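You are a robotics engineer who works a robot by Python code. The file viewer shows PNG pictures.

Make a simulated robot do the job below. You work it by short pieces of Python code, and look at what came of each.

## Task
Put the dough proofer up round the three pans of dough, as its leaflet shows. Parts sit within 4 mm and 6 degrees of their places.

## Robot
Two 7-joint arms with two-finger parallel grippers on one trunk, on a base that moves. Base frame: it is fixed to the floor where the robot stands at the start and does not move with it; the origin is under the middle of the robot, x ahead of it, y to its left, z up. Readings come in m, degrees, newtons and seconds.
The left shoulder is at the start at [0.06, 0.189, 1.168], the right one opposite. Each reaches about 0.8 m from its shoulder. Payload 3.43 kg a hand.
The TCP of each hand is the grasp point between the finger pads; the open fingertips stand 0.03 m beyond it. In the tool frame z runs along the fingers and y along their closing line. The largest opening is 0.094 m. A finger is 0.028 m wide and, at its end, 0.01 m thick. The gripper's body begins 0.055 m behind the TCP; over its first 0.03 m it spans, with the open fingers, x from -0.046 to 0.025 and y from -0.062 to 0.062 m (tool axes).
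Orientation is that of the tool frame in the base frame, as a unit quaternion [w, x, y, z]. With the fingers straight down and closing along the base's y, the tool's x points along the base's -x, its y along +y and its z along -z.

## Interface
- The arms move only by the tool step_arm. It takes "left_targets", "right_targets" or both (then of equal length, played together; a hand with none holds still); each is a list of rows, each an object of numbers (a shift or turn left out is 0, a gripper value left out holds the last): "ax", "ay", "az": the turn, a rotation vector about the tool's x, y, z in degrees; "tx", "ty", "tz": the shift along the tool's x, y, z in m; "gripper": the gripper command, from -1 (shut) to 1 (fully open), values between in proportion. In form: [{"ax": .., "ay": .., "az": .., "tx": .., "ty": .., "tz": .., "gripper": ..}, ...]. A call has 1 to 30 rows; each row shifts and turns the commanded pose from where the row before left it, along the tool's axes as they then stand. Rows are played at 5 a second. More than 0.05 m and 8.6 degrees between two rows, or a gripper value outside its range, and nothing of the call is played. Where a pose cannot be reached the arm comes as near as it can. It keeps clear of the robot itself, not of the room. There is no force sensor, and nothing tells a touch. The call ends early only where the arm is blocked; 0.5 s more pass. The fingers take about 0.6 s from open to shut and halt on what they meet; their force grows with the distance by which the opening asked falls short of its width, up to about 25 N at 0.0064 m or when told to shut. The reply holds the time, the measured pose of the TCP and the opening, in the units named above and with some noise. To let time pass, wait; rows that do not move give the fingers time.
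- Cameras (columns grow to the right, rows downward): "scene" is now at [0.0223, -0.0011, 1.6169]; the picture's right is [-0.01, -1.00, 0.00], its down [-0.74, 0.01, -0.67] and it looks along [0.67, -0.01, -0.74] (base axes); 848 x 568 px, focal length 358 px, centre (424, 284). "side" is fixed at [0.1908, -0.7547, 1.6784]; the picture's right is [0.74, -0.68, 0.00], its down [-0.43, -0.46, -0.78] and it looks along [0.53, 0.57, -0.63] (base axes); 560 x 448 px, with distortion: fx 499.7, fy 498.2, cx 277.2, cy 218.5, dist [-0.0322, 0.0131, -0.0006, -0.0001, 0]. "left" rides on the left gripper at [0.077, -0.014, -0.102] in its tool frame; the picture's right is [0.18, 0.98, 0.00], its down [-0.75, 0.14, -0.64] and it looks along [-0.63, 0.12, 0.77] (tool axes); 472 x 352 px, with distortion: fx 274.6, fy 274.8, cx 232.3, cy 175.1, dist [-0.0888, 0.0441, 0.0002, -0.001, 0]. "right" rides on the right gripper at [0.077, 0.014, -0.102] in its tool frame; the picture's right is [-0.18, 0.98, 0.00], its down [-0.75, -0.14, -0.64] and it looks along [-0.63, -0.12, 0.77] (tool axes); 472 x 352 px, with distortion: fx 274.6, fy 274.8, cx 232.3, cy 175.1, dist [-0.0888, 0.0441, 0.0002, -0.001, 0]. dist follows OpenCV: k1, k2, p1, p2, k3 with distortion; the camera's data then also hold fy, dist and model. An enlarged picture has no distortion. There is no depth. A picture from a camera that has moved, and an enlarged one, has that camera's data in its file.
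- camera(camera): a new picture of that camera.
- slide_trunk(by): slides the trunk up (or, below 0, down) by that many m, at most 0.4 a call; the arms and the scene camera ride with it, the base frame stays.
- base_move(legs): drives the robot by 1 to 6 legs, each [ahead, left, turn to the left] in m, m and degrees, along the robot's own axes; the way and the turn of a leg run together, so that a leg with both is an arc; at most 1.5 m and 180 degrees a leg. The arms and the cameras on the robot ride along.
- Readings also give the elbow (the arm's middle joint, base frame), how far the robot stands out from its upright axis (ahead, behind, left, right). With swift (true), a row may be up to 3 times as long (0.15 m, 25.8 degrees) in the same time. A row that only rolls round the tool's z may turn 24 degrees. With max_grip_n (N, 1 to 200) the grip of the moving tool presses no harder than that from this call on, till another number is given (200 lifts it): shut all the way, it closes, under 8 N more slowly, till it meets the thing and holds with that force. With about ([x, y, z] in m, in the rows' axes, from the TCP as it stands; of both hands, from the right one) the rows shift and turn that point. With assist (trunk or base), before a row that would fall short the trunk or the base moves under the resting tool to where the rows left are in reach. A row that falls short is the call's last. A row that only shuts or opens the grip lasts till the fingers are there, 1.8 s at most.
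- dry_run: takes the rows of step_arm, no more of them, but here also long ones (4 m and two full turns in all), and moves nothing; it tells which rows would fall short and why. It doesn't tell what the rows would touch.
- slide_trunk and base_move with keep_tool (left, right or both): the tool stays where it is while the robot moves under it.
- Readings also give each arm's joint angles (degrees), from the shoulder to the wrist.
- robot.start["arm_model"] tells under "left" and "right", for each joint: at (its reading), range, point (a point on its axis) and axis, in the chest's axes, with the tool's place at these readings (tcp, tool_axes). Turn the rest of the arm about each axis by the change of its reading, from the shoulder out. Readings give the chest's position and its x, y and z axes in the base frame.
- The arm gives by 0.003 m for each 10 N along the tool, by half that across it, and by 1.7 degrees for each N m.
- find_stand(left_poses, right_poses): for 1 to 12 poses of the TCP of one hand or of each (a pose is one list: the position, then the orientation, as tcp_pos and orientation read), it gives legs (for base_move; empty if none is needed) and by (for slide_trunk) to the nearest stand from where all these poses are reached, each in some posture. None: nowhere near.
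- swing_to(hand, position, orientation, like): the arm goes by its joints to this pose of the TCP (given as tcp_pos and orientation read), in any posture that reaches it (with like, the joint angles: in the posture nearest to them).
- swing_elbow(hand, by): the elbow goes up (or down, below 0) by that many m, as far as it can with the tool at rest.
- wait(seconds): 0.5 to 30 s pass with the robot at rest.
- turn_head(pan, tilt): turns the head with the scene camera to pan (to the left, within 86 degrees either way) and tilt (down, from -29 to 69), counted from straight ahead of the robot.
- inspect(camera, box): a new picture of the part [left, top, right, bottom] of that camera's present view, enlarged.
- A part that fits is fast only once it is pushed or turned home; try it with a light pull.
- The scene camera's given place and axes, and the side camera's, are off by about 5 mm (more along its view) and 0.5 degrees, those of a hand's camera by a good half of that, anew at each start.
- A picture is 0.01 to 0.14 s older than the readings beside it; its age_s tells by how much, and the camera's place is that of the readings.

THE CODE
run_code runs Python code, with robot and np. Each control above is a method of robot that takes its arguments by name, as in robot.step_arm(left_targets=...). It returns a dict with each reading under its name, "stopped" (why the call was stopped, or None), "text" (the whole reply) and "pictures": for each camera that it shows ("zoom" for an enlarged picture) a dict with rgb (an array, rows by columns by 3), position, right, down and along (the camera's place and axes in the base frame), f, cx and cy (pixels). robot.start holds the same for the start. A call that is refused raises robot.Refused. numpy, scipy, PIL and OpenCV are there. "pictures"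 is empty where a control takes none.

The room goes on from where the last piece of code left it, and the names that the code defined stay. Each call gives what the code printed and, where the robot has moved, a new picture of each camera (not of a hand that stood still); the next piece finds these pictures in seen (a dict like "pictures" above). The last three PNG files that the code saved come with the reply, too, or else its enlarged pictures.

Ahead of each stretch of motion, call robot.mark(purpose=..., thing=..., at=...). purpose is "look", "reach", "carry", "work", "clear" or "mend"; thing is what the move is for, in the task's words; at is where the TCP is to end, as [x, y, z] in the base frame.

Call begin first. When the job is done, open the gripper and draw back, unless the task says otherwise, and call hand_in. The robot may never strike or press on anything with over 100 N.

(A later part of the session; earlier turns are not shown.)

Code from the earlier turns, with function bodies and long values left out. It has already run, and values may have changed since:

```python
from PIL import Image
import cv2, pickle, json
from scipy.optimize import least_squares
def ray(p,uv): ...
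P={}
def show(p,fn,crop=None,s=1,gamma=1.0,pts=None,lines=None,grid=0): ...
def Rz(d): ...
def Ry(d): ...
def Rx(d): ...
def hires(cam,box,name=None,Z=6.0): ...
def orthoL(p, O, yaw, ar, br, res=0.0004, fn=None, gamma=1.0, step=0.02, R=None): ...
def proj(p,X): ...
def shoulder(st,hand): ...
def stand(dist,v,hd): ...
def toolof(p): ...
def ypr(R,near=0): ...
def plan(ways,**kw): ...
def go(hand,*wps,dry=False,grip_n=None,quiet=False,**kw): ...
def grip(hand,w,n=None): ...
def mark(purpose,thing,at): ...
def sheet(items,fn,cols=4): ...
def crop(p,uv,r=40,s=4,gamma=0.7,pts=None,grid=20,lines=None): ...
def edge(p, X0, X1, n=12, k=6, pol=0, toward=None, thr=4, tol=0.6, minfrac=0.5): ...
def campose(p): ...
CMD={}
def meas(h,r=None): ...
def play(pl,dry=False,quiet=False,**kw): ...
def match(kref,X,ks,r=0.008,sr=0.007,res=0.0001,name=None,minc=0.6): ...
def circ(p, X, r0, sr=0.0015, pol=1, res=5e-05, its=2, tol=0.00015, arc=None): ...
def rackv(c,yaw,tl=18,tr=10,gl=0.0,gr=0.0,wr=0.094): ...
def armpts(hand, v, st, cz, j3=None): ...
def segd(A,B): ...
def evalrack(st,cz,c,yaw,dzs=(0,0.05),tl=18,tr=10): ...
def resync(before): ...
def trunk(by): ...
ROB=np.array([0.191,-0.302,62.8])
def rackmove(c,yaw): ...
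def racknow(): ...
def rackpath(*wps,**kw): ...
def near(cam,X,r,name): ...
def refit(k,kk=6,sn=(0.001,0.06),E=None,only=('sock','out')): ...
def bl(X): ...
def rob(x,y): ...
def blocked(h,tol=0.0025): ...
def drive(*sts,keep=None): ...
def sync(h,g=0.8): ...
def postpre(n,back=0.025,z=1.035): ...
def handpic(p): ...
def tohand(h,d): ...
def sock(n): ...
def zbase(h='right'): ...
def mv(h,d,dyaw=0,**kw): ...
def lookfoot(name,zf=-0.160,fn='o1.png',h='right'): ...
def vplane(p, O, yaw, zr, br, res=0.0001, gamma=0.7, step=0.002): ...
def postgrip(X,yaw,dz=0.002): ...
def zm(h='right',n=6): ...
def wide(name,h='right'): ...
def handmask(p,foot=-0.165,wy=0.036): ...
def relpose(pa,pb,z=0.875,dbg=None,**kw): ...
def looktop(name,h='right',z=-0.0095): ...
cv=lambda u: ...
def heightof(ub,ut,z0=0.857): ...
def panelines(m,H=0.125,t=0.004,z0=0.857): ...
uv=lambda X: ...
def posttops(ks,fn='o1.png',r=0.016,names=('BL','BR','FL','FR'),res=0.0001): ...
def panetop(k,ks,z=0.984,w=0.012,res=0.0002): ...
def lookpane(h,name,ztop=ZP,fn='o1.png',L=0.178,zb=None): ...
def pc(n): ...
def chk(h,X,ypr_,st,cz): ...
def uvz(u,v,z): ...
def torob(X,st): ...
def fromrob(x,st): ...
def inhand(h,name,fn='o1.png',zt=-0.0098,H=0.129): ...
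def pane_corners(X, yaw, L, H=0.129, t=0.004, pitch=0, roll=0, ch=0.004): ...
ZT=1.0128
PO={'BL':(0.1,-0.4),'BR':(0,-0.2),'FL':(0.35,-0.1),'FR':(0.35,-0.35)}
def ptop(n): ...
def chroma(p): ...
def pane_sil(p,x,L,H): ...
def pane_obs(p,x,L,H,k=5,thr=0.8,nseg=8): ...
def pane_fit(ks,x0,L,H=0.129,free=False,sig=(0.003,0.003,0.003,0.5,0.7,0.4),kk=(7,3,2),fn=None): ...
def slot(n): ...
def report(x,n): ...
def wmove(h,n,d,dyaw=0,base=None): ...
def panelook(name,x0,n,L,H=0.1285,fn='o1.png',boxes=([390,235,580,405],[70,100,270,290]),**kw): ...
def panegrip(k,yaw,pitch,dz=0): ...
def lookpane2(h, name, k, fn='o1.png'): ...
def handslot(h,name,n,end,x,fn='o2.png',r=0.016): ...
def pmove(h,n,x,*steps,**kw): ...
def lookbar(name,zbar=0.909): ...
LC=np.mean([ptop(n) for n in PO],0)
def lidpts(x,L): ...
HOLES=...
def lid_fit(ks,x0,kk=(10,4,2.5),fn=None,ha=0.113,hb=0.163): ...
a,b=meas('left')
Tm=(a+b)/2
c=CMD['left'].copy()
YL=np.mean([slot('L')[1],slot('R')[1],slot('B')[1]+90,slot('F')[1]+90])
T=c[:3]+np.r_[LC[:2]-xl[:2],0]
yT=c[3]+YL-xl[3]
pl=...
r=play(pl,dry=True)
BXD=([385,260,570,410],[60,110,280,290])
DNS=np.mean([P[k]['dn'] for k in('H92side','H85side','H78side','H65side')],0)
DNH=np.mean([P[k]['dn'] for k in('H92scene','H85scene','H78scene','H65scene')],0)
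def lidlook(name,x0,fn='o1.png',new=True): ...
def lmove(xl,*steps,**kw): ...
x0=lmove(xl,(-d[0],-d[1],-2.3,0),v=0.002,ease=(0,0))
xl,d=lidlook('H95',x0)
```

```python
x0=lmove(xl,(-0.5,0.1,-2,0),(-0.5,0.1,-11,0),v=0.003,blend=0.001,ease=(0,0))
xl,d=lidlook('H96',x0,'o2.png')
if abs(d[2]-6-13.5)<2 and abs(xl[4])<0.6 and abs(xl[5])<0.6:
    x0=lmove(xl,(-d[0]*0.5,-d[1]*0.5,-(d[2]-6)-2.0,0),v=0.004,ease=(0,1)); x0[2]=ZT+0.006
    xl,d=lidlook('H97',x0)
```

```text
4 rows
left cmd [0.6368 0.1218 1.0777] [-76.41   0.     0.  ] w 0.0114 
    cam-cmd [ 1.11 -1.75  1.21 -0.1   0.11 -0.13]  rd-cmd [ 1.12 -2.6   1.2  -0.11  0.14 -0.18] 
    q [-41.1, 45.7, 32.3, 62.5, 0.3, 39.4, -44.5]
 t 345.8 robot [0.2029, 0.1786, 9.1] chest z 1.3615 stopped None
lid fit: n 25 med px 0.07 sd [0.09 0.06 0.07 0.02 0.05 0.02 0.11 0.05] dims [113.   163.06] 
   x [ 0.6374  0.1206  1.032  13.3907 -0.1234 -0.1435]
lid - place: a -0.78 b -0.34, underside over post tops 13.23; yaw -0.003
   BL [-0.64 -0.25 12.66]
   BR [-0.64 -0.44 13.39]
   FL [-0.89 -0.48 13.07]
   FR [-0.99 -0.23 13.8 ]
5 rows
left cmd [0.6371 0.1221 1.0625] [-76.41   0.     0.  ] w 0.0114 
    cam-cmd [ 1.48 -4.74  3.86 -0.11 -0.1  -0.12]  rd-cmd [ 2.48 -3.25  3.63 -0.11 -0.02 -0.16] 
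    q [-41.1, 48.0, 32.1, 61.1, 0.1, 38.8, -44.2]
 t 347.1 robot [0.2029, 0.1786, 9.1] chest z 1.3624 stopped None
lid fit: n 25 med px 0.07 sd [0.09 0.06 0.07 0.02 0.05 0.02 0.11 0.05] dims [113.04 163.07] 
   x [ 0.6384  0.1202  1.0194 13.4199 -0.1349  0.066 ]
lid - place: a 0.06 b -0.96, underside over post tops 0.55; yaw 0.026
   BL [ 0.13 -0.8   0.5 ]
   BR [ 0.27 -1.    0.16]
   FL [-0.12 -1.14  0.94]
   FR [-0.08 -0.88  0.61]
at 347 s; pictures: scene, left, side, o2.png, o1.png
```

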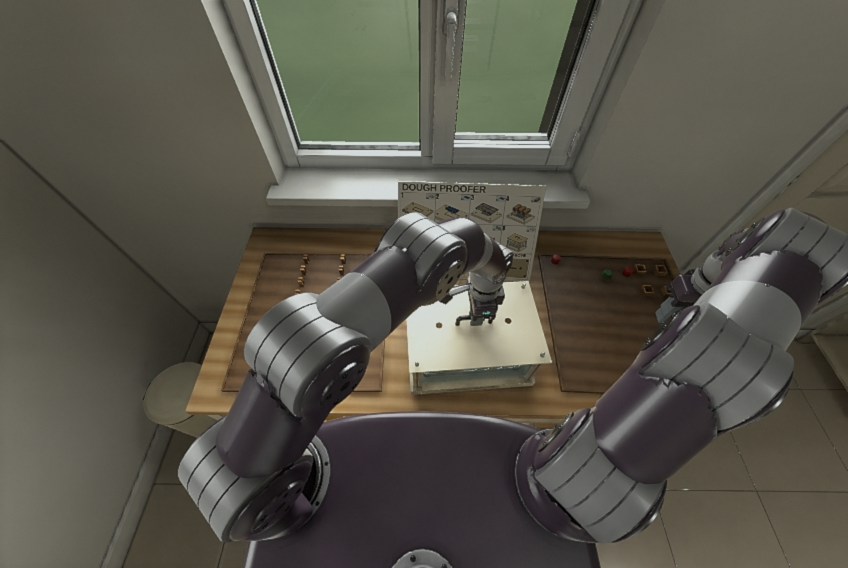

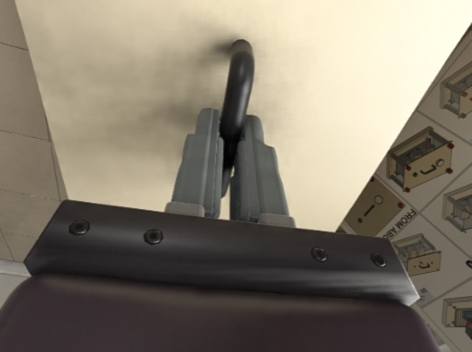

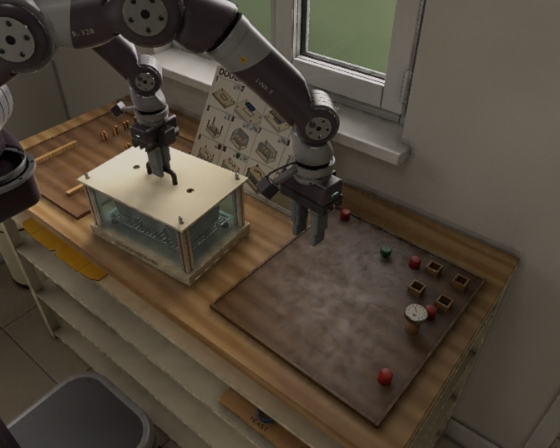

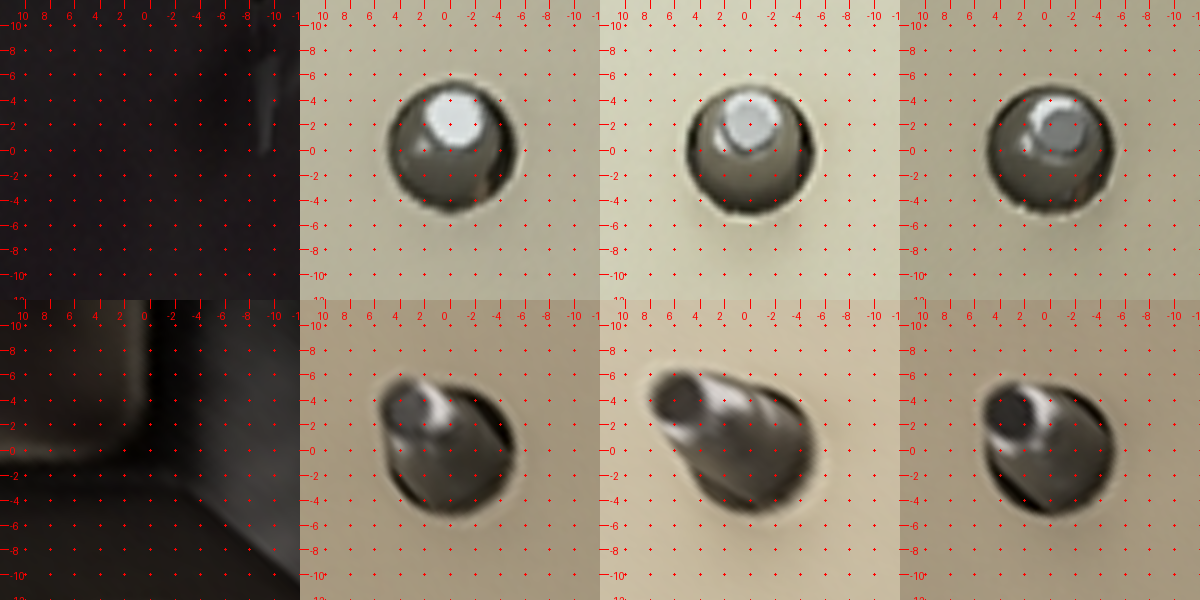

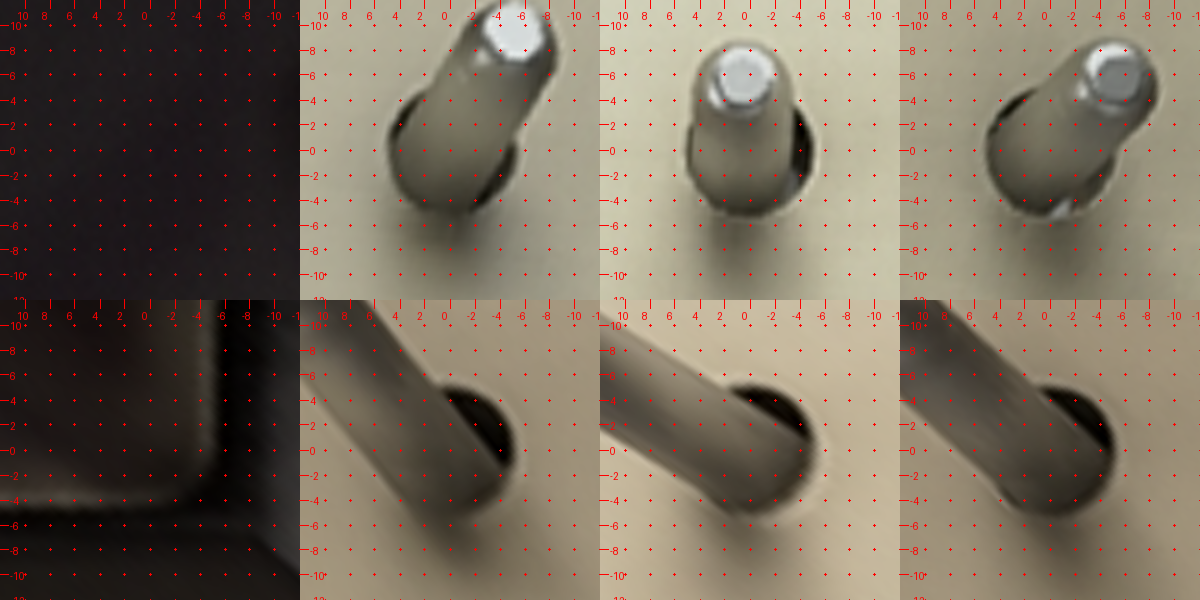

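```python
c=CMD['left'].copy(); IDL=fromrob((0.36,0.22),ROB)
mark('clear','lid',(IDL[0],IDL[1],1.25))
grip('left',0.04)
pl=plan({'left':[(c[0],c[1],1.125),(IDL[0]+0.03,IDL[1]-0.06,1.23,-35),(IDL[0],IDL[1],1.25,-25)]},v=0.04,w=8,blend=0.02)
r=play(pl,dry=True); assert 'every row' in r['text']
play(pl)
xl,d=lidlook('H98',xl)
hires('side',[320,190,490,400],'H98sideR'); P['H98sideR']['dn']=DNS.copy()
hires('scene',[535,245,680,310],'H98sceneR'); P['H98sceneR']['dn']=DNH.copy()
hires('right',[40,30,370,240],'H98right')
show(P['H98sideR'],'o2.png',s=1,gamma=0.7,grid=100)
```

```text
left cmd [0.6371 0.1221 1.0625] [-76.41   0.     0.  ] w 0.0408 
    cam-cmd [ 1.09 -2.67  1.6   0.04 -0.15 -0.1 ]  rd-cmd [ 1.68 -3.05  1.43 -0.11 -0.2  -0.3 ] 
    q [-41.1, 48.3, 32.2, 61.0, 0.0, 38.6, -44.2]
 t 347.9 robot [0.2029, 0.1786, 9.1] chest z 1.3623 stopped None
14 rows; dry: every row is in reach
14 rows
left cmd [0.5286 0.4517 1.25  ] [-25.   0.   0.] w 0.0408 
    cam-cmd [ 0.99 -1.83  2.19 -0.07  0.14  0.01]  rd-cmd [ 2.2  -1.65  1.7  -0.07 -0.    0.  ] 
    q [5.8, -5.5, 37.2, 106.6, 0.1, 41.5, -39.7]
 t 351.5 robot [0.2029, 0.1786, 9.1] chest z 1.3621 stopped None
lid fit: n 32 med px 0.1 sd [0.06 0.05 0.06 0.02 0.05 0.02 0.08 0.04] dims [113.11 163.07] 
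   x [ 0.6387  0.1204  1.0193 13.4154 -0.1622  0.0584]
lid - place: a 0.44 b -0.87, underside over post tops 0.52; yaw 0.021
   BL [ 0.51 -0.72  0.4 ]
   BR [ 0.64 -0.92  0.11]
   FL [ 0.26 -1.04  0.94]
   FR [ 0.29 -0.79  0.65]
at 352 s; pictures: scene, left, side, o1.png, o2.png
```

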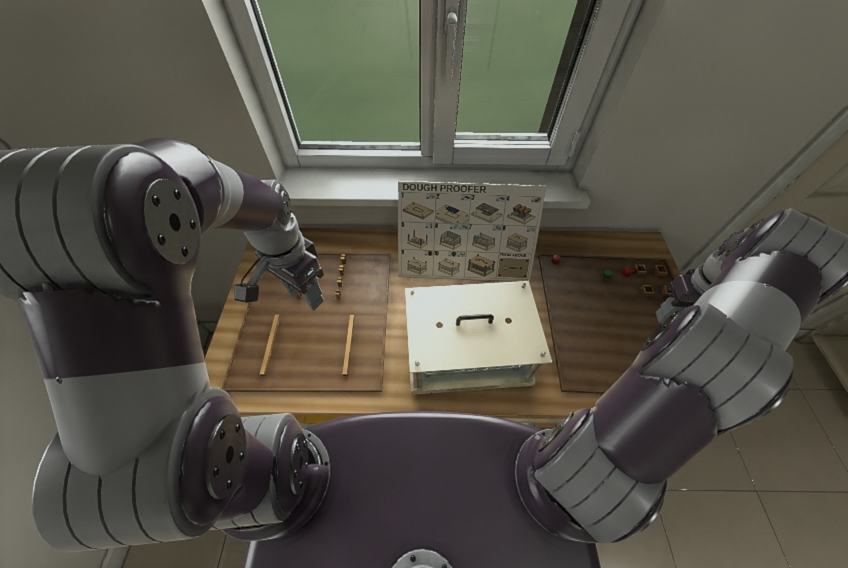

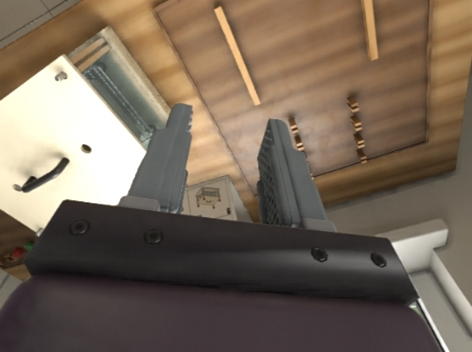

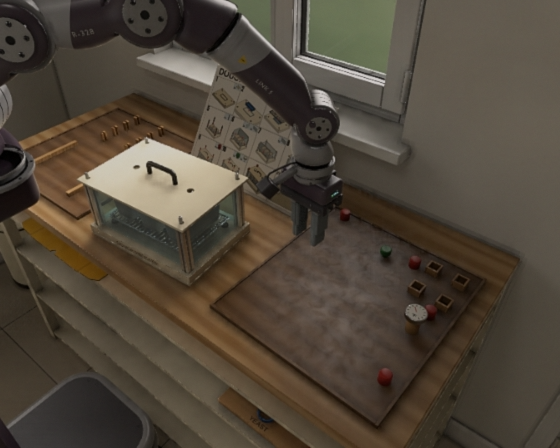

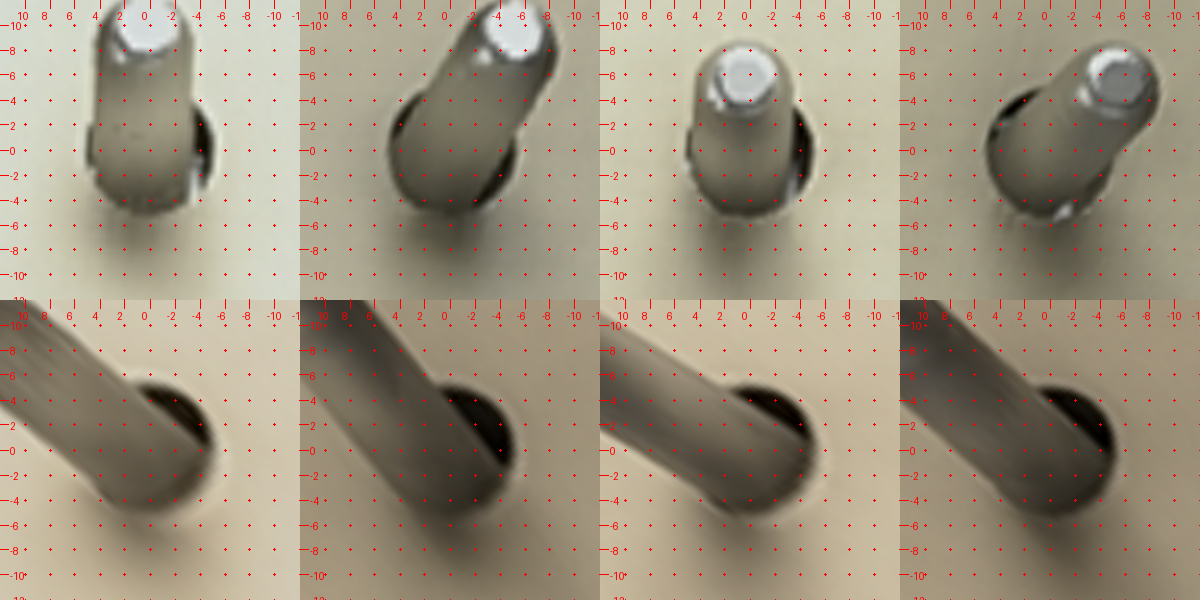

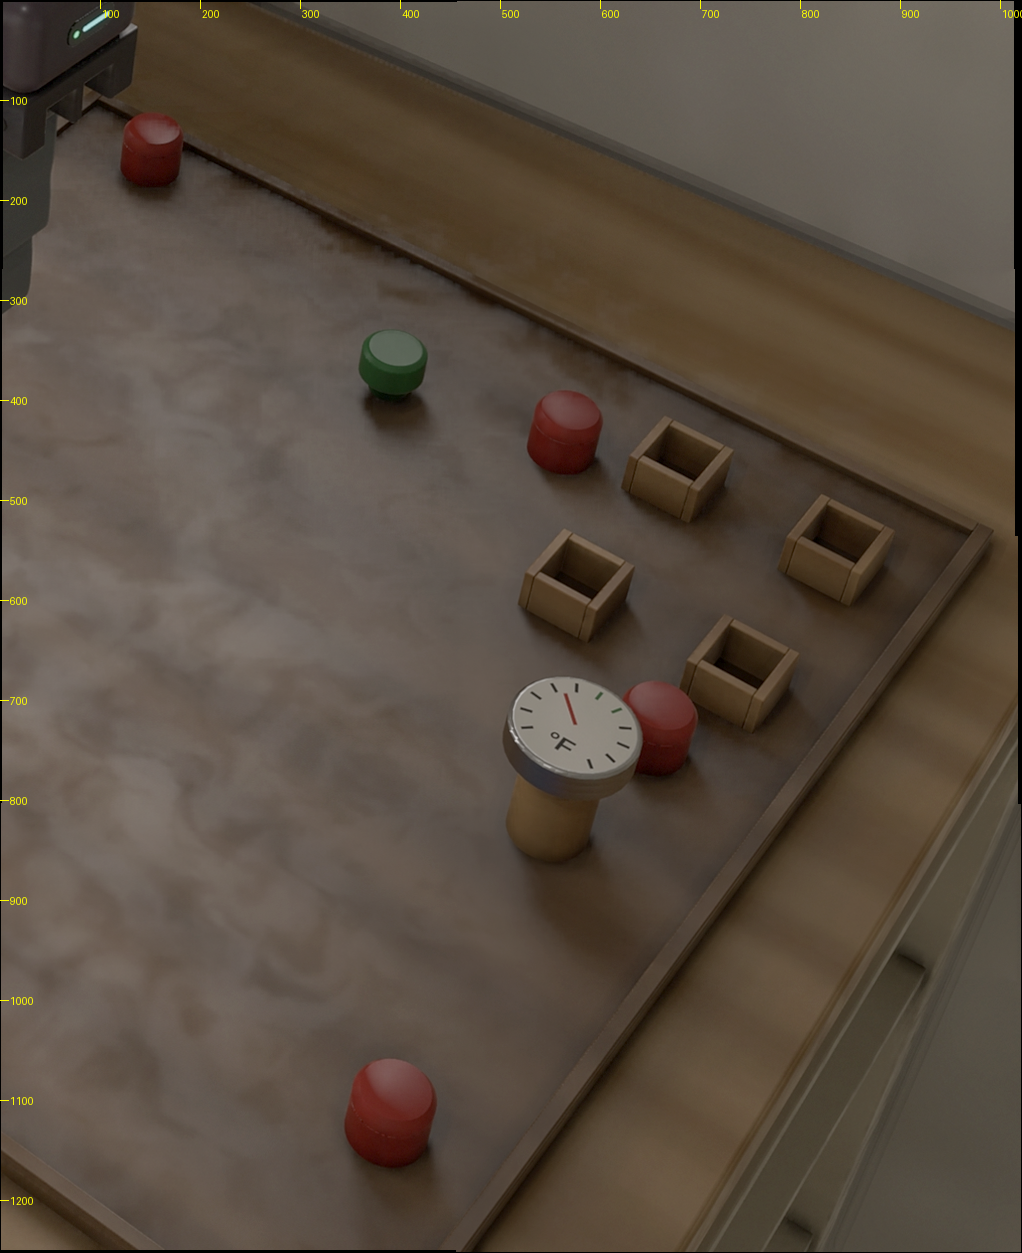

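```python
SM={'c1':[0.995,-0.15],'c2':[0.975,-0.36],'c3':[0.88,-0.477],'c4':[0.69,-0.505],'plug':[0.96,-0.295],'th':[0.8261,-0.4705]}
ZTR=0.8572
VS=['H98sideR','H98sceneR','H60sceneR','H56scene','H54wide','H98right']
def colmask(p,kind):
    I=cv2.GaussianBlur(p['rgb'],(0,0),1.0).astype(np.float32)+1
    if kind=='red': return np.clip((I[...,0]/np.maximum(I[...,1],I[...,2])-1.75)/0.3,0,1)
    return np.clip((I[...,1]/I[...,0]-0.98)/0.12,0,1)
def ring(X,r,z,n=36):
    th=np.linspace(0,2*np.pi,n,endpoint=False); return np.c_[X[0]+r*np.cos(th),X[1]+r*np.sin(th),np.full(n,z)]
ims=[]
for n in('c1','c2','c3','c4','plug','th'):
    for k in VS:
        p=P[k]; X=np.r_[SM[n],0.868 if n!='th' else 0.895]; u=proj(p,X)[0]; R,t=campose(p); dist=(X-t)@R[:,2]
        if dist<=0 or u.min()<0 or u[0]>p['rgb'].shape[1] or u[1]>p['rgb'].shape[0]: ims.append(Image.new('RGB',(220,220))); continue
        r=p['f']*(0.028 if n!='th' else 0.05)/dist
        ims.append(crop(p,u,r=r,s=110/r,gamma=0.7,grid=0,pts=[u]).crop((0,0,220,220)))
sheet(ims,'o1.png',6)
```

```text
at 352 s; pictures: o1.png
```

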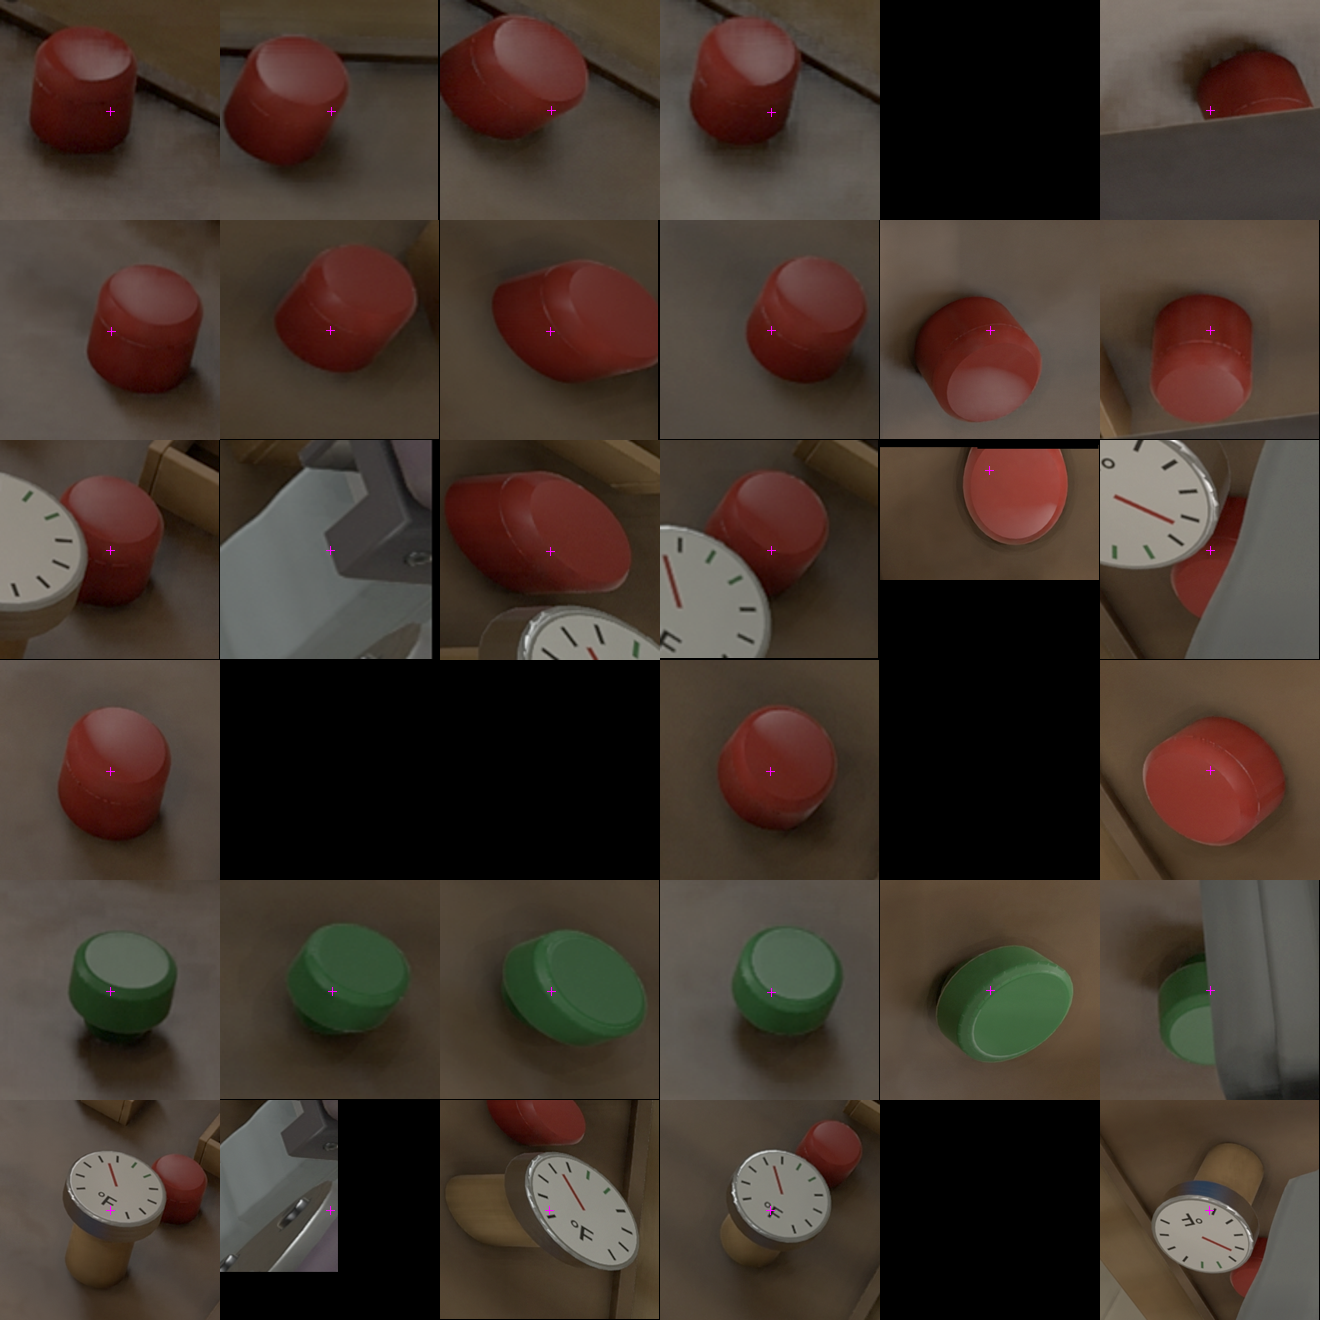

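```python
DIRS=np.stack([np.cos(np.linspace(0,2*np.pi,48,endpoint=False)),np.sin(np.linspace(0,2*np.pi,48,endpoint=False))],1)
def blob(p,u,r,kind):
    x0,y0=[int(max(v-r,0)) for v in u]; sub={'rgb':p['rgb'][y0:int(u[1]+r),x0:int(u[0]+r)]}
    if min(sub['rgb'].shape[:2])<10: return None
    I=cv2.GaussianBlur(sub['rgb'],(0,0),0.8).astype(np.float32)+2
    s=(I[...,0]-I[...,1])/(I[...,0]+I[...,1]) if kind=='red' else (I[...,1]-I[...,0])/(I[...,0]+I[...,1])
    s=cv2.resize(s,None,fx=3,fy=3,interpolation=cv2.INTER_CUBIC); m=(s>(0.27 if kind=='red' else 0.02)).astype(np.uint8)
    cs,_=cv2.findContours(m,cv2.RETR_EXTERNAL,cv2.CHAIN_APPROX_NONE)
    if not cs: return None
    c=max(cs,key=cv2.contourArea)[:,0].astype(float); return (c+0.5)/3-0.5+[x0,y0]
def capm(x): return np.vstack([ring(x,x[3],x[2]),ring(x,x[3],x[2]+x[4]-x[5]),ring(x,x[3]-x[6],x[2]+x[4])])
def plugm(x): return np.vstack([ring(x,x[7],x[2]),ring(x,x[3],x[2]+x[8]),ring(x,x[3],x[2]+x[4]-x[5]),ring(x,x[3]-x[6],x[2]+x[4])])
def silfit(ks,x0,sg,model,kind,R=0.028):
    O=[]
    for k in ks:
        p=P[k]; X=np.r_[x0[:2],x0[2]+x0[4]/2]; u=proj(p,X)[0]; Rm,t=campose(p); dist=(X-t)@Rm[:,2]
        c=blob(p,u,p['f']*R/dist*1.3,kind)
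        if c is not None: O.append((p,(c@DIRS.T).max(0),dist/p['f']))
    f=lambda x:np.r_[np.concatenate([((proj(p,model(x))@DIRS.T).max(0)-s)*k/0.0003 for p,s,k in O]),(x-x0)/sg]
    o=least_squares(f,x0,x_scale=0.001,loss='soft_l1'); o=least_squares(f,o.x,x_scale=0.001,loss='cauchy')
    print(len(O),'views; x',o.x[:3].round(4),(o.x[3:]*1000).round(2),'med mm',[round(float(np.median(np.abs(o.fun[48*i:48*i+48])))*0.3,2) for i in range(len(O))]); return o.x
FIT={}
for n,ks in(('c1',['H98sideR','H98sceneR','H56scene']),('c2',VS),('c3',['H98sideR','H60sceneR','H56scene']),('c4',['H98sideR','H56scene','H98right'])):
    FIT[n]=silfit(ks,np.r_[SM[n],ZTR,0.012,0.025,0.003,0.002],np.array([0.01,0.01,0.0007,0.002,0.004,0.002,0.002]),capm,'red')
FIT['plug']=silfit(VS[:5],np.r_[SM['plug'],ZTR,0.013,0.025,0.002,0.002,0.006,0.012],np.array([0.01,0.01,0.0007,0.002,0.004,0.002,0.002,0.003,0.004]),plugm,'green')
for k in('H98sideR','H60sceneR','H56scene','H98right'):
    print(k,circ(P[k],[0.8261,-0.4705,0.9115],0.0185,sr=0.003,pol=-1))
sheet([orthoL(P[k],[0.8261,-0.4705,0.9115],0,(-0.03,0.03),(-0.03,0.03),0.00017,None,gamma=0.7,step=0.004) for k in('H98sideR','H60sceneR','H56scene','H98right')],'o1.png',4)
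show(P['H65scene'],'o2.png',crop=(200,0,480,70),s=4.5,gamma=0.7)
```

```text
3 views; x [ 0.9998 -0.1396  0.8561] [14.45 23.41  2.3   2.98] med mm [8.43, 0.94, 1.1]
6 views; x [ 0.9818 -0.3639  0.8591] [12.99 24.2   4.74  2.51] med mm [1.88, 0.32, 0.15, 0.96, 0.59, 0.62]
3 views; x [ 0.8835 -0.474   0.8556] [12.73 24.58  2.91  2.3 ] med mm [1.05, 0.22, 0.8]
3 views; x [ 0.6927 -0.5056  0.8571] [13.53 23.69  6.15  2.87] med mm [1.3, 0.14, 0.27]
5 views; x [ 0.9612 -0.2966  0.8558] [13.11 24.85  1.83  2.09  5.66 12.39] med mm [0.51, 0.13, 0.13, 0.56, 1.73]
H98sideR (array([ 0.826 , -0.47  ,  0.9115]), np.float64(0.020401494177623575), np.float64(0.7291666666666666))
H60sceneR (array([ 0.8266, -0.4709,  0.9115]), np.float64(0.020022378819135756), np.float64(0.9583333333333334))
H56scene (array([ 0.8282, -0.4695,  0.9115]), np.float64(0.020616845103614747), np.float64(0.5208333333333334))
H98right (array([ 0.8286, -0.4702,  0.9115]), np.float64(0.02006750726473166), np.float64(0.75))
at 352 s; pictures: o1.png, o2.png
```

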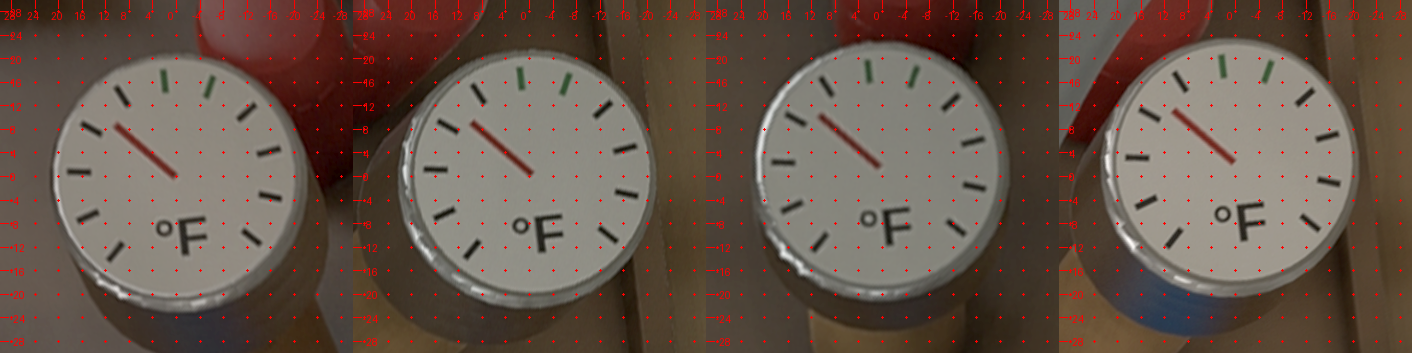

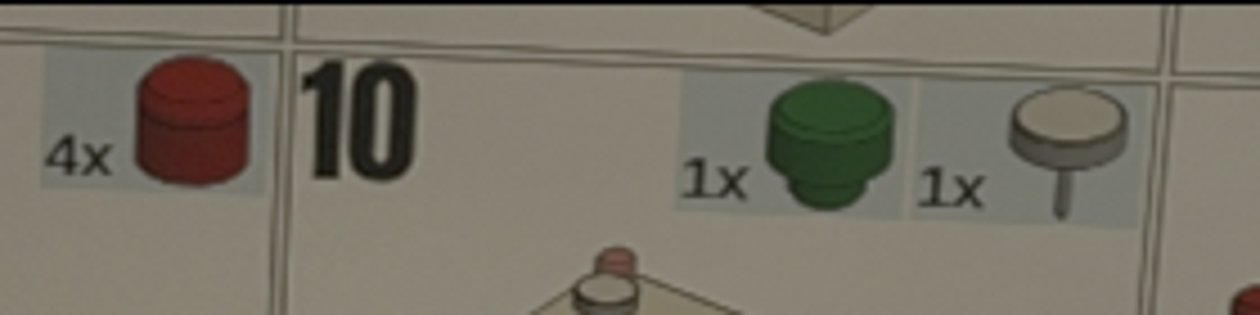

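```python
FIT['c1']=silfit(['H98sceneR','H56scene','H60sceneR'],np.r_[1.0,-0.14,ZTR,0.0128,0.0245,0.003,0.0025],np.array([0.01,0.01,0.0007,0.001,0.001,0.001,0.001]),capm,'red')
for n in FIT: SM[n]=FIT[n][:2].copy()
SM['th']=np.array([0.8267,-0.4702])
ZL=1.0192
PL={n:ptop(n)[:2] for n in PO}; PL['hT']=lidpts(xl,[[0,0.085,0]])[0,:2]; PL['hP']=lidpts(xl,[[0,-0.085,0]])[0,:2]
sheet([orthoL(P[k],[0.85,-0.33,ZTR],0,(-0.2,0.2),(-0.23,0.25),0.0007,None,gamma=0.7,step=0.02) for k in('H98sideR','H56scene')],'o1.png',2)
def table(st,cz,PIT,pairs):
    sh=shoulder(st,'right')[:2]
    for part,place in pairs:
        for nm,X,zs in((part,SM[part],(0.891 if part!='th' else 0.925,)),(place,PL[place],(1.053,1.11))):
            dd=X-sh; az=np.degrees(np.arctan2(dd[1],dd[0])); yw={'c2':-40,'c3':-5}.get(nm,az)
            print(nm.ljust(5),'r %.3f az %4.0f'%(np.linalg.norm(dd),az),*[chk('right',np.r_[X,z],(yw,PIT[part]),st,cz) for z in zs])
pairs=[('c4','FR'),('c3','FL'),('c2','BR'),('c1','BL'),('plug','hP'),('th','hT')]
st2=stand(0.305,-0.225,8.33+66); print(st2,uv(shoulder(st2,'right')))
table(st2,1.28,dict(c4=0,c3=5,c2=16,c1=16,plug=12,th=0),pairs)
```

```text
3 views; x [ 0.9973 -0.1394  0.8573] [13.15 25.2   2.3   2.5 ] med mm [0.9, 0.76, 1.96]
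(np.float64(0.20568548627191596), np.float64(-0.1972827798182861), 74.33) [ 0.3716 -0.248 ]
c4    r 0.427 az  -47  0.0 [122, 60, 26, 73, 0, 21, 0]
FR    r 0.231 az   40  0.0 [34, 8, 39, 126, 0, 8, 0]  0.0 [34, 0, 30, 131, 0, 19, 0]
c3    r 0.557 az  -30  0.0 [106, 87, 4, 41, 3, 44, -29]
FL    r 0.445 az   76  0.0 [-2, 36, 23, 87, 0, 29, 0]  0.0 [-2, 30, 19, 89, 0, 36, 0]
c2    r 0.603 az  -17  0.0 [89, 95, 0, 32, -11, 40, 33]
BR    r 0.409 az   28  0.0 [46, 24, 31, 102, 0, 7, 0]  0.0 [46, 18, 26, 105, 0, 15, 0]
c1    r 0.596 az    5  0.0 [69, 88, 5, 39, 0, 32, 0]
BL    r 0.559 az   58  0.0 [16, 51, 15, 67, 0, 30, 0]  0.0 [16, 46, 13, 69, 0, 36, 0]
plug  r 0.567 az  -11  0.0 [85, 82, 9, 46, 0, 31, 0]
hP    r 0.343 az   42  0.0 [32, 17, 35, 112, 0, 4, 0]  0.0 [32, 10, 29, 116, 0, 14, 0]
th    r 0.507 az  -33  0.0 [108, 70, 14, 58, 0, 39, 0]
hT    r 0.450 az   61  0.0 [13, 40, 20, 82, 0, 38, 0]  0.0 [13, 34, 17, 84, 0, 44, 0]
at 352 s; pictures: o1.png
```

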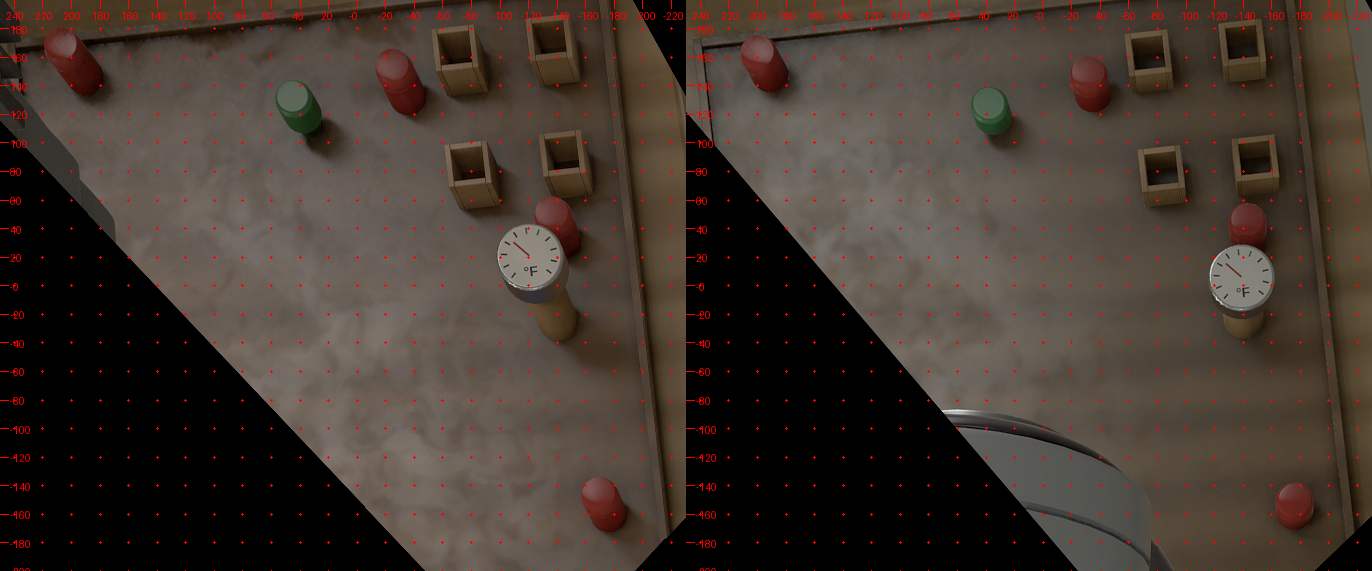

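```python
st2=stand(0.305,-0.243,8.33+66)
table(st2,1.28,dict(c4=0,c3=5,c2=20,c1=17,plug=12,th=0),[('c1','BL'),('c2','FL'),('c3','BR'),('c4','FR'),('plug','hP'),('th','hT')])
print('right hand ends at',fromrob(torob(CMD['right'],ROB),st2))
mark('reach','cap',np.r_[SM['c1'],0.891])
drive(stand(0.335,0.085,8.33+14),stand(0.343,-0.165,8.33+55),st2)
r=robot.turn_head(pan=-45,tilt=58)
```

```text
c1    r 0.595 az    7  0.0 [68, 86, 6, 41, 0, 29, 0]
BL    r 0.573 az   60  0.0 [15, 54, 14, 64, 0, 31, 0]  0.0 [15, 48, 12, 66, 0, 37, 0]
c2    r 0.596 az  -15  0.0 [86, 86, 8, 40, -19, 30, 43]
FL    r 0.462 az   77  0.0 [-2, 31, 29, 93, 0, 8, 0]  0.0 [-2, 24, 25, 96, 0, 15, 0]
c3    r 0.546 az  -29  0.0 [104, 83, 8, 45, 3, 40, -27]
BR    r 0.416 az   31  0.0 [44, 31, 25, 94, 0, 25, 0]  0.0 [44, 25, 22, 96, 0, 32, 0]
c4    r 0.412 az  -46  0.0 [120, 58, 28, 76, 0, 18, 0]
FR    r 0.241 az   44  0.0 [30, 9, 38, 124, 0, 9, 0]  0.0 [30, 1, 30, 129, 0, 20, 0]
plug  r 0.562 az   -9  0.0 [83, 80, 11, 48, 0, 29, 0]
hP    r 0.353 az   44  0.0 [30, 18, 34, 110, 0, 6, 0]  0.0 [30, 11, 28, 114, 0, 15, 0]
th    r 0.495 az  -32  0.0 [106, 67, 16, 61, 0, 36, 0]
hT    r 0.464 az   63  0.0 [12, 43, 18, 79, 0, 40, 0]  0.0 [12, 37, 16, 81, 0, 47, 0]
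right hand ends at [0.845  0.0159]
left cmd [0.0988 0.1962 1.2531] [40.31  0.    0.  ] w 0.0408 
    cam-cmd [-0.37  0.13 -0.49 -0.02  0.08  0.07]  rd-cmd [ 0.37 -0.13  0.49  0.04  0.08  0.22] 
    q [5.9, -5.3, 37.3, 106.5, 0.1, 41.5, -39.9]
right cmd [0.8486 0.0188 1.1206] [68.71  0.    0.  ] w 0.0301 
    cam-cmd [-0.47 -0.18 -0.85  0.03 -0.14  0.06]  rd-cmd [ 0.47  0.18  0.85 -0.05 -0.22 -0.12] 
    q [47.0, 47.3, 22.1, 65.4, -0.3, 45.4, -41.2]
 t 356.0 robot [0.2089, -0.2161, 74.1] chest z 1.3615 stopped None
 ROB [ 0.2119 -0.2124 74.2348] edge dist 0.3011 stands out [0.452, 0.249, 0.271, 0.607]
at 357 s; pictures: scene, right, left, side
```

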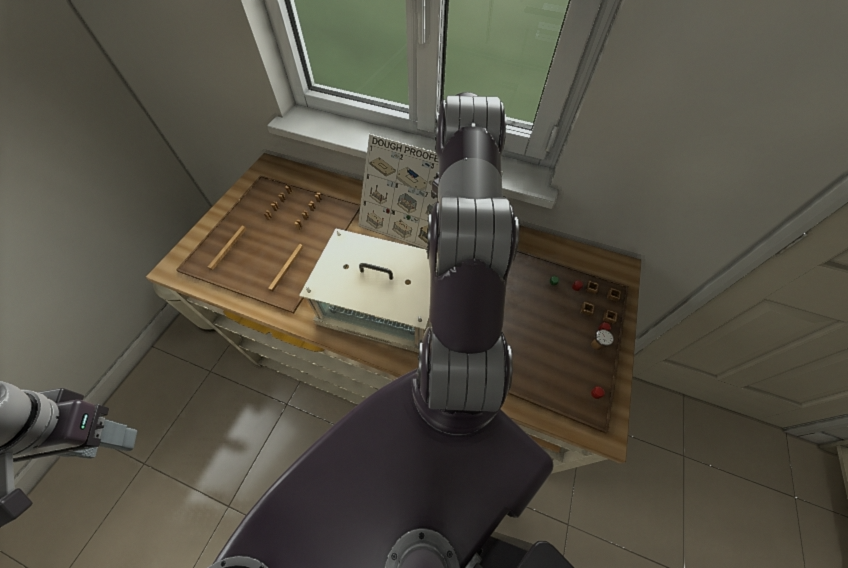

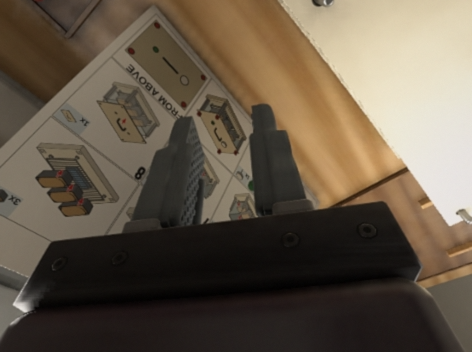

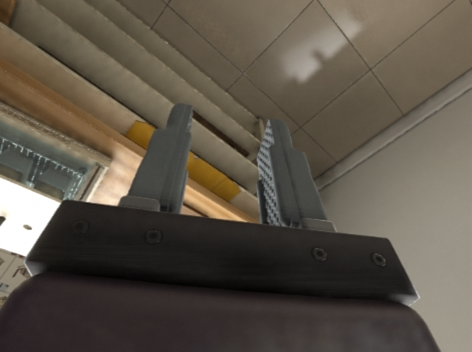

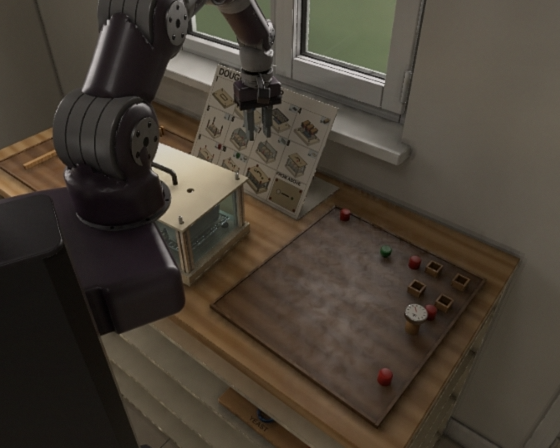

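```python
def capgrip(X,yaw,pitch,low=0.0035,z0=ZTR,back=0.0):
    s,c=np.sin(np.radians(pitch)),np.cos(np.radians(pitch)); zt=low+0.014*s; mid=(zt+0.022)/2
    off=(mid-zt)*s/c-0.030*s-back
    return np.r_[np.array(X[:2])+Rz(yaw)[:2,0]*off,z0+zt+0.030*c]
G=capgrip(SM['c1'],12,17,back=0.0015); print(G)
pl=plan({'right':[(0.89,-0.105,1.10,35,8,0,0.036),(G[0]-0.012,G[1]-0.002,1.04,12,17,0,0.04)]},v=0.034,w=8,blend=0.03)
print(pl['right'][1].round(3)); r=play(pl,dry=True); assert 'every row' in r['text']
play(pl); trunk(-0.088)
def lookcap(name,X,z0=ZTR,h=0.025,fn='o1.png',r=0.03):
    p=near('right',[np.r_[X[:2],z0],np.r_[X[:2],z0+h]],45,name); t,R=toolof(p); yw=ypr(R,CMD['right'][3])[0]; a,b=meas('right'); dz=(a[2]-b[2])/2
    c=Rz(-yw)[:2,:2]@(np.array(X[:2])-t[:2]); c=np.round(c/0.002)*0.002
    sheet([orthoL(p,np.r_[t[:2],z+dz],yw,(c[0]-r*0.75,c[0]+r*0.75),(c[1]-r*0.75,c[1]+r*0.75),r/400,None,gamma=0.7,step=0.002) for z in(z0+h,z0)],fn,2)
    print('TCP z over the floor',(t[2]-dz-z0)*1000,'expected',Rz(-yw)[:2,:2]@(np.array(X[:2])-t[:2])*1000); return p
p=lookcap('H99right',SM['c1'])
```

```text
[ 0.9894 -0.1411  0.8935]
[[ 0.851  0.01   1.119 66.389  0.55   0.     0.03 ]
 [ 0.857 -0.007  1.116 61.756  1.649  0.     0.031]
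 [ 0.866 -0.032  1.112 54.807  3.299  0.     0.032]
 [ 0.874 -0.058  1.108 47.857  4.948  0.     0.034]
 [ 0.883 -0.083  1.104 40.908  6.603  0.     0.035]
 [ 0.897 -0.104  1.095 34.039  8.555  0.     0.036]
 [ 0.919 -0.117  1.08  27.497 10.936  0.     0.037]
 [ 0.942 -0.128  1.064 21.298 13.362  0.     0.038]
 [ 0.96  -0.135  1.052 16.649 15.181  0.     0.039]
 [ 0.971 -0.141  1.044 13.55  16.394  0.     0.04 ]
 [ 0.977 -0.143  1.04  12.    17.     0.     0.04 ]]
11 rows; dry: every row is in reach
11 rows
right cmd [ 0.9774 -0.1431  1.04  ] [12. 17.  0.] w 0.0402 
    cam-cmd [-0.7   0.7   0.51  0.12 -0.07 -0.25]  rd-cmd [-0.47  0.43  0.7   0.21 -0.14 -0.19] 
    q [68.5, 63.2, 21.4, 52.8, 3.8, 25.7, -9.6]
 t 360.2 robot [0.2088, -0.2158, 74.1] chest z 1.3619 stopped None
left cmd [0.0988 0.1962 1.1651] [40.31  0.    0.  ] w 0.0408 
    cam-cmd [-2.31  1.2  -0.04  0.02 -0.02  0.03]  rd-cmd [-2.23  0.47  0.59  0.04  0.15  0.07] 
    q [5.9, -5.5, 37.5, 106.3, 0.1, 41.6, -39.9]
right cmd [ 0.9774 -0.1431  0.952 ] [12. 17.  0.] w 0.0402 
    cam-cmd [-1.37  2.81  0.01  0.19  0.04 -0.29]  rd-cmd [-1.07  1.23  1.4   0.09 -0.03 -0.18] 
    q [68.4, 63.2, 21.4, 53.0, 3.8, 25.6, -9.6]
 t 361.8 robot [0.2088, -0.2158, 74.1] chest z 1.2745 stopped None
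TCP z over the floor 95.50463761366746 expected [20.9643 -3.6409]
at 362 s; pictures: scene, right, left, side, o1.png
```

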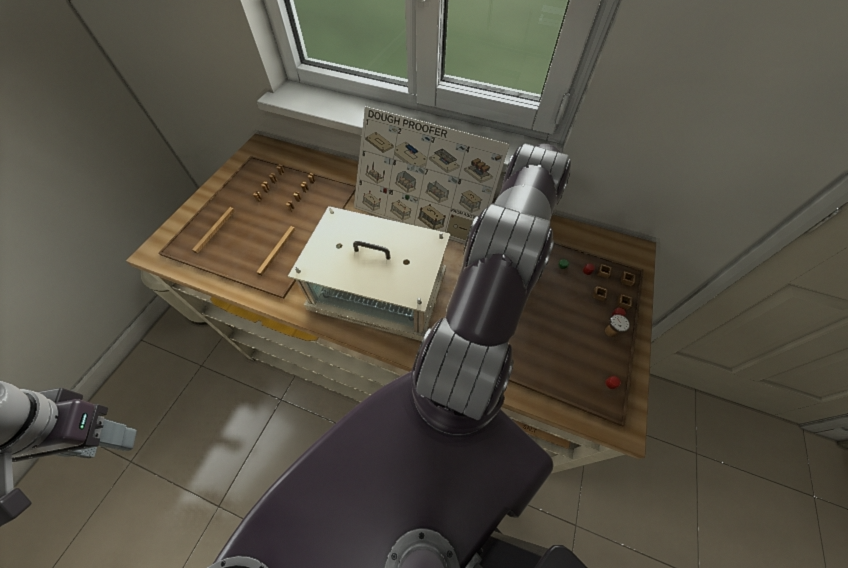

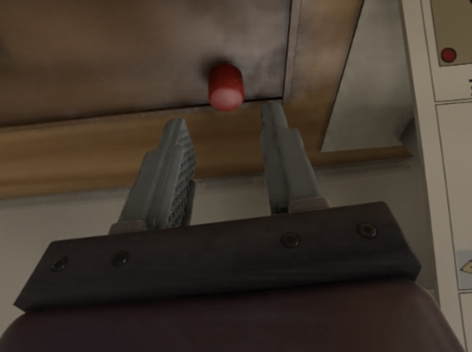

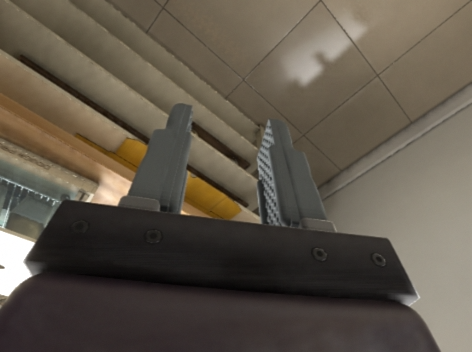

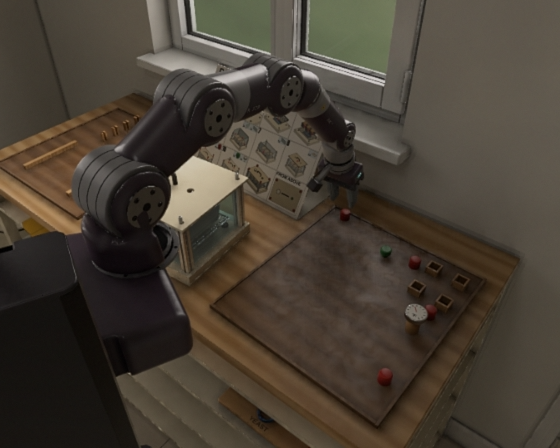

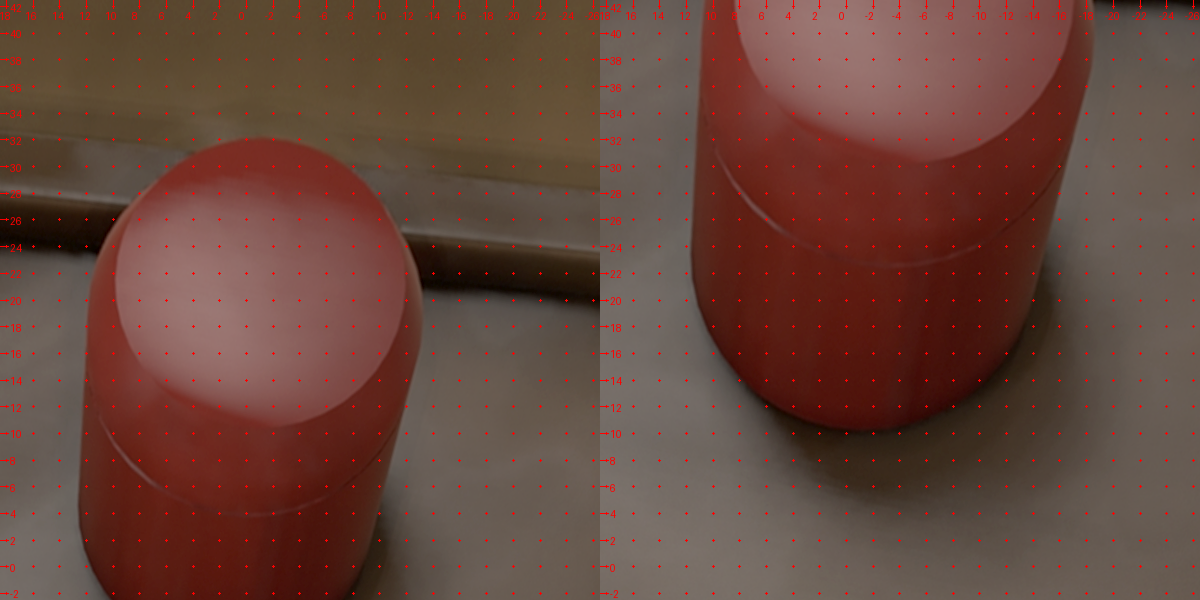

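```python
w1,w2=mv('right',(14.3,-1.1,-28)),mv('right',(14.3,-1.1,-59.2))
r=go('right',w1,w2,v=0.014,blend=0.006,dry=True); assert 'every row' in r['text']
go('right',w1,w2,v=0.014,blend=0.006)
SM['c1']=toolof(p)[0][:2]+Rz(12.2)[:2,:2]@np.array([0.0223,-0.0011])
p=lookcap('H100right',SM['c1'],h=0.024)
```

```text
7 rows; dry: every row is in reach
7 rows
right cmd [ 0.9916 -0.1412  0.8928] [12. 17.  0.] w 0.0402 
    cam-cmd [-2.65  2.38 -0.    0.27 -0.08 -0.25]  rd-cmd [-2.99  1.73  0.5   0.09 -0.14 -0.17] 
    q [68.3, 78.0, 16.2, 41.5, 3.5, 27.3, -9.2]
 t 363.5 robot [0.2088, -0.2158, 74.1] chest z 1.2745 stopped None
TCP z over the floor 35.84781710365903 expected [9.3473 0.1841]
at 363 s; pictures: scene, right, side, o1.png
```

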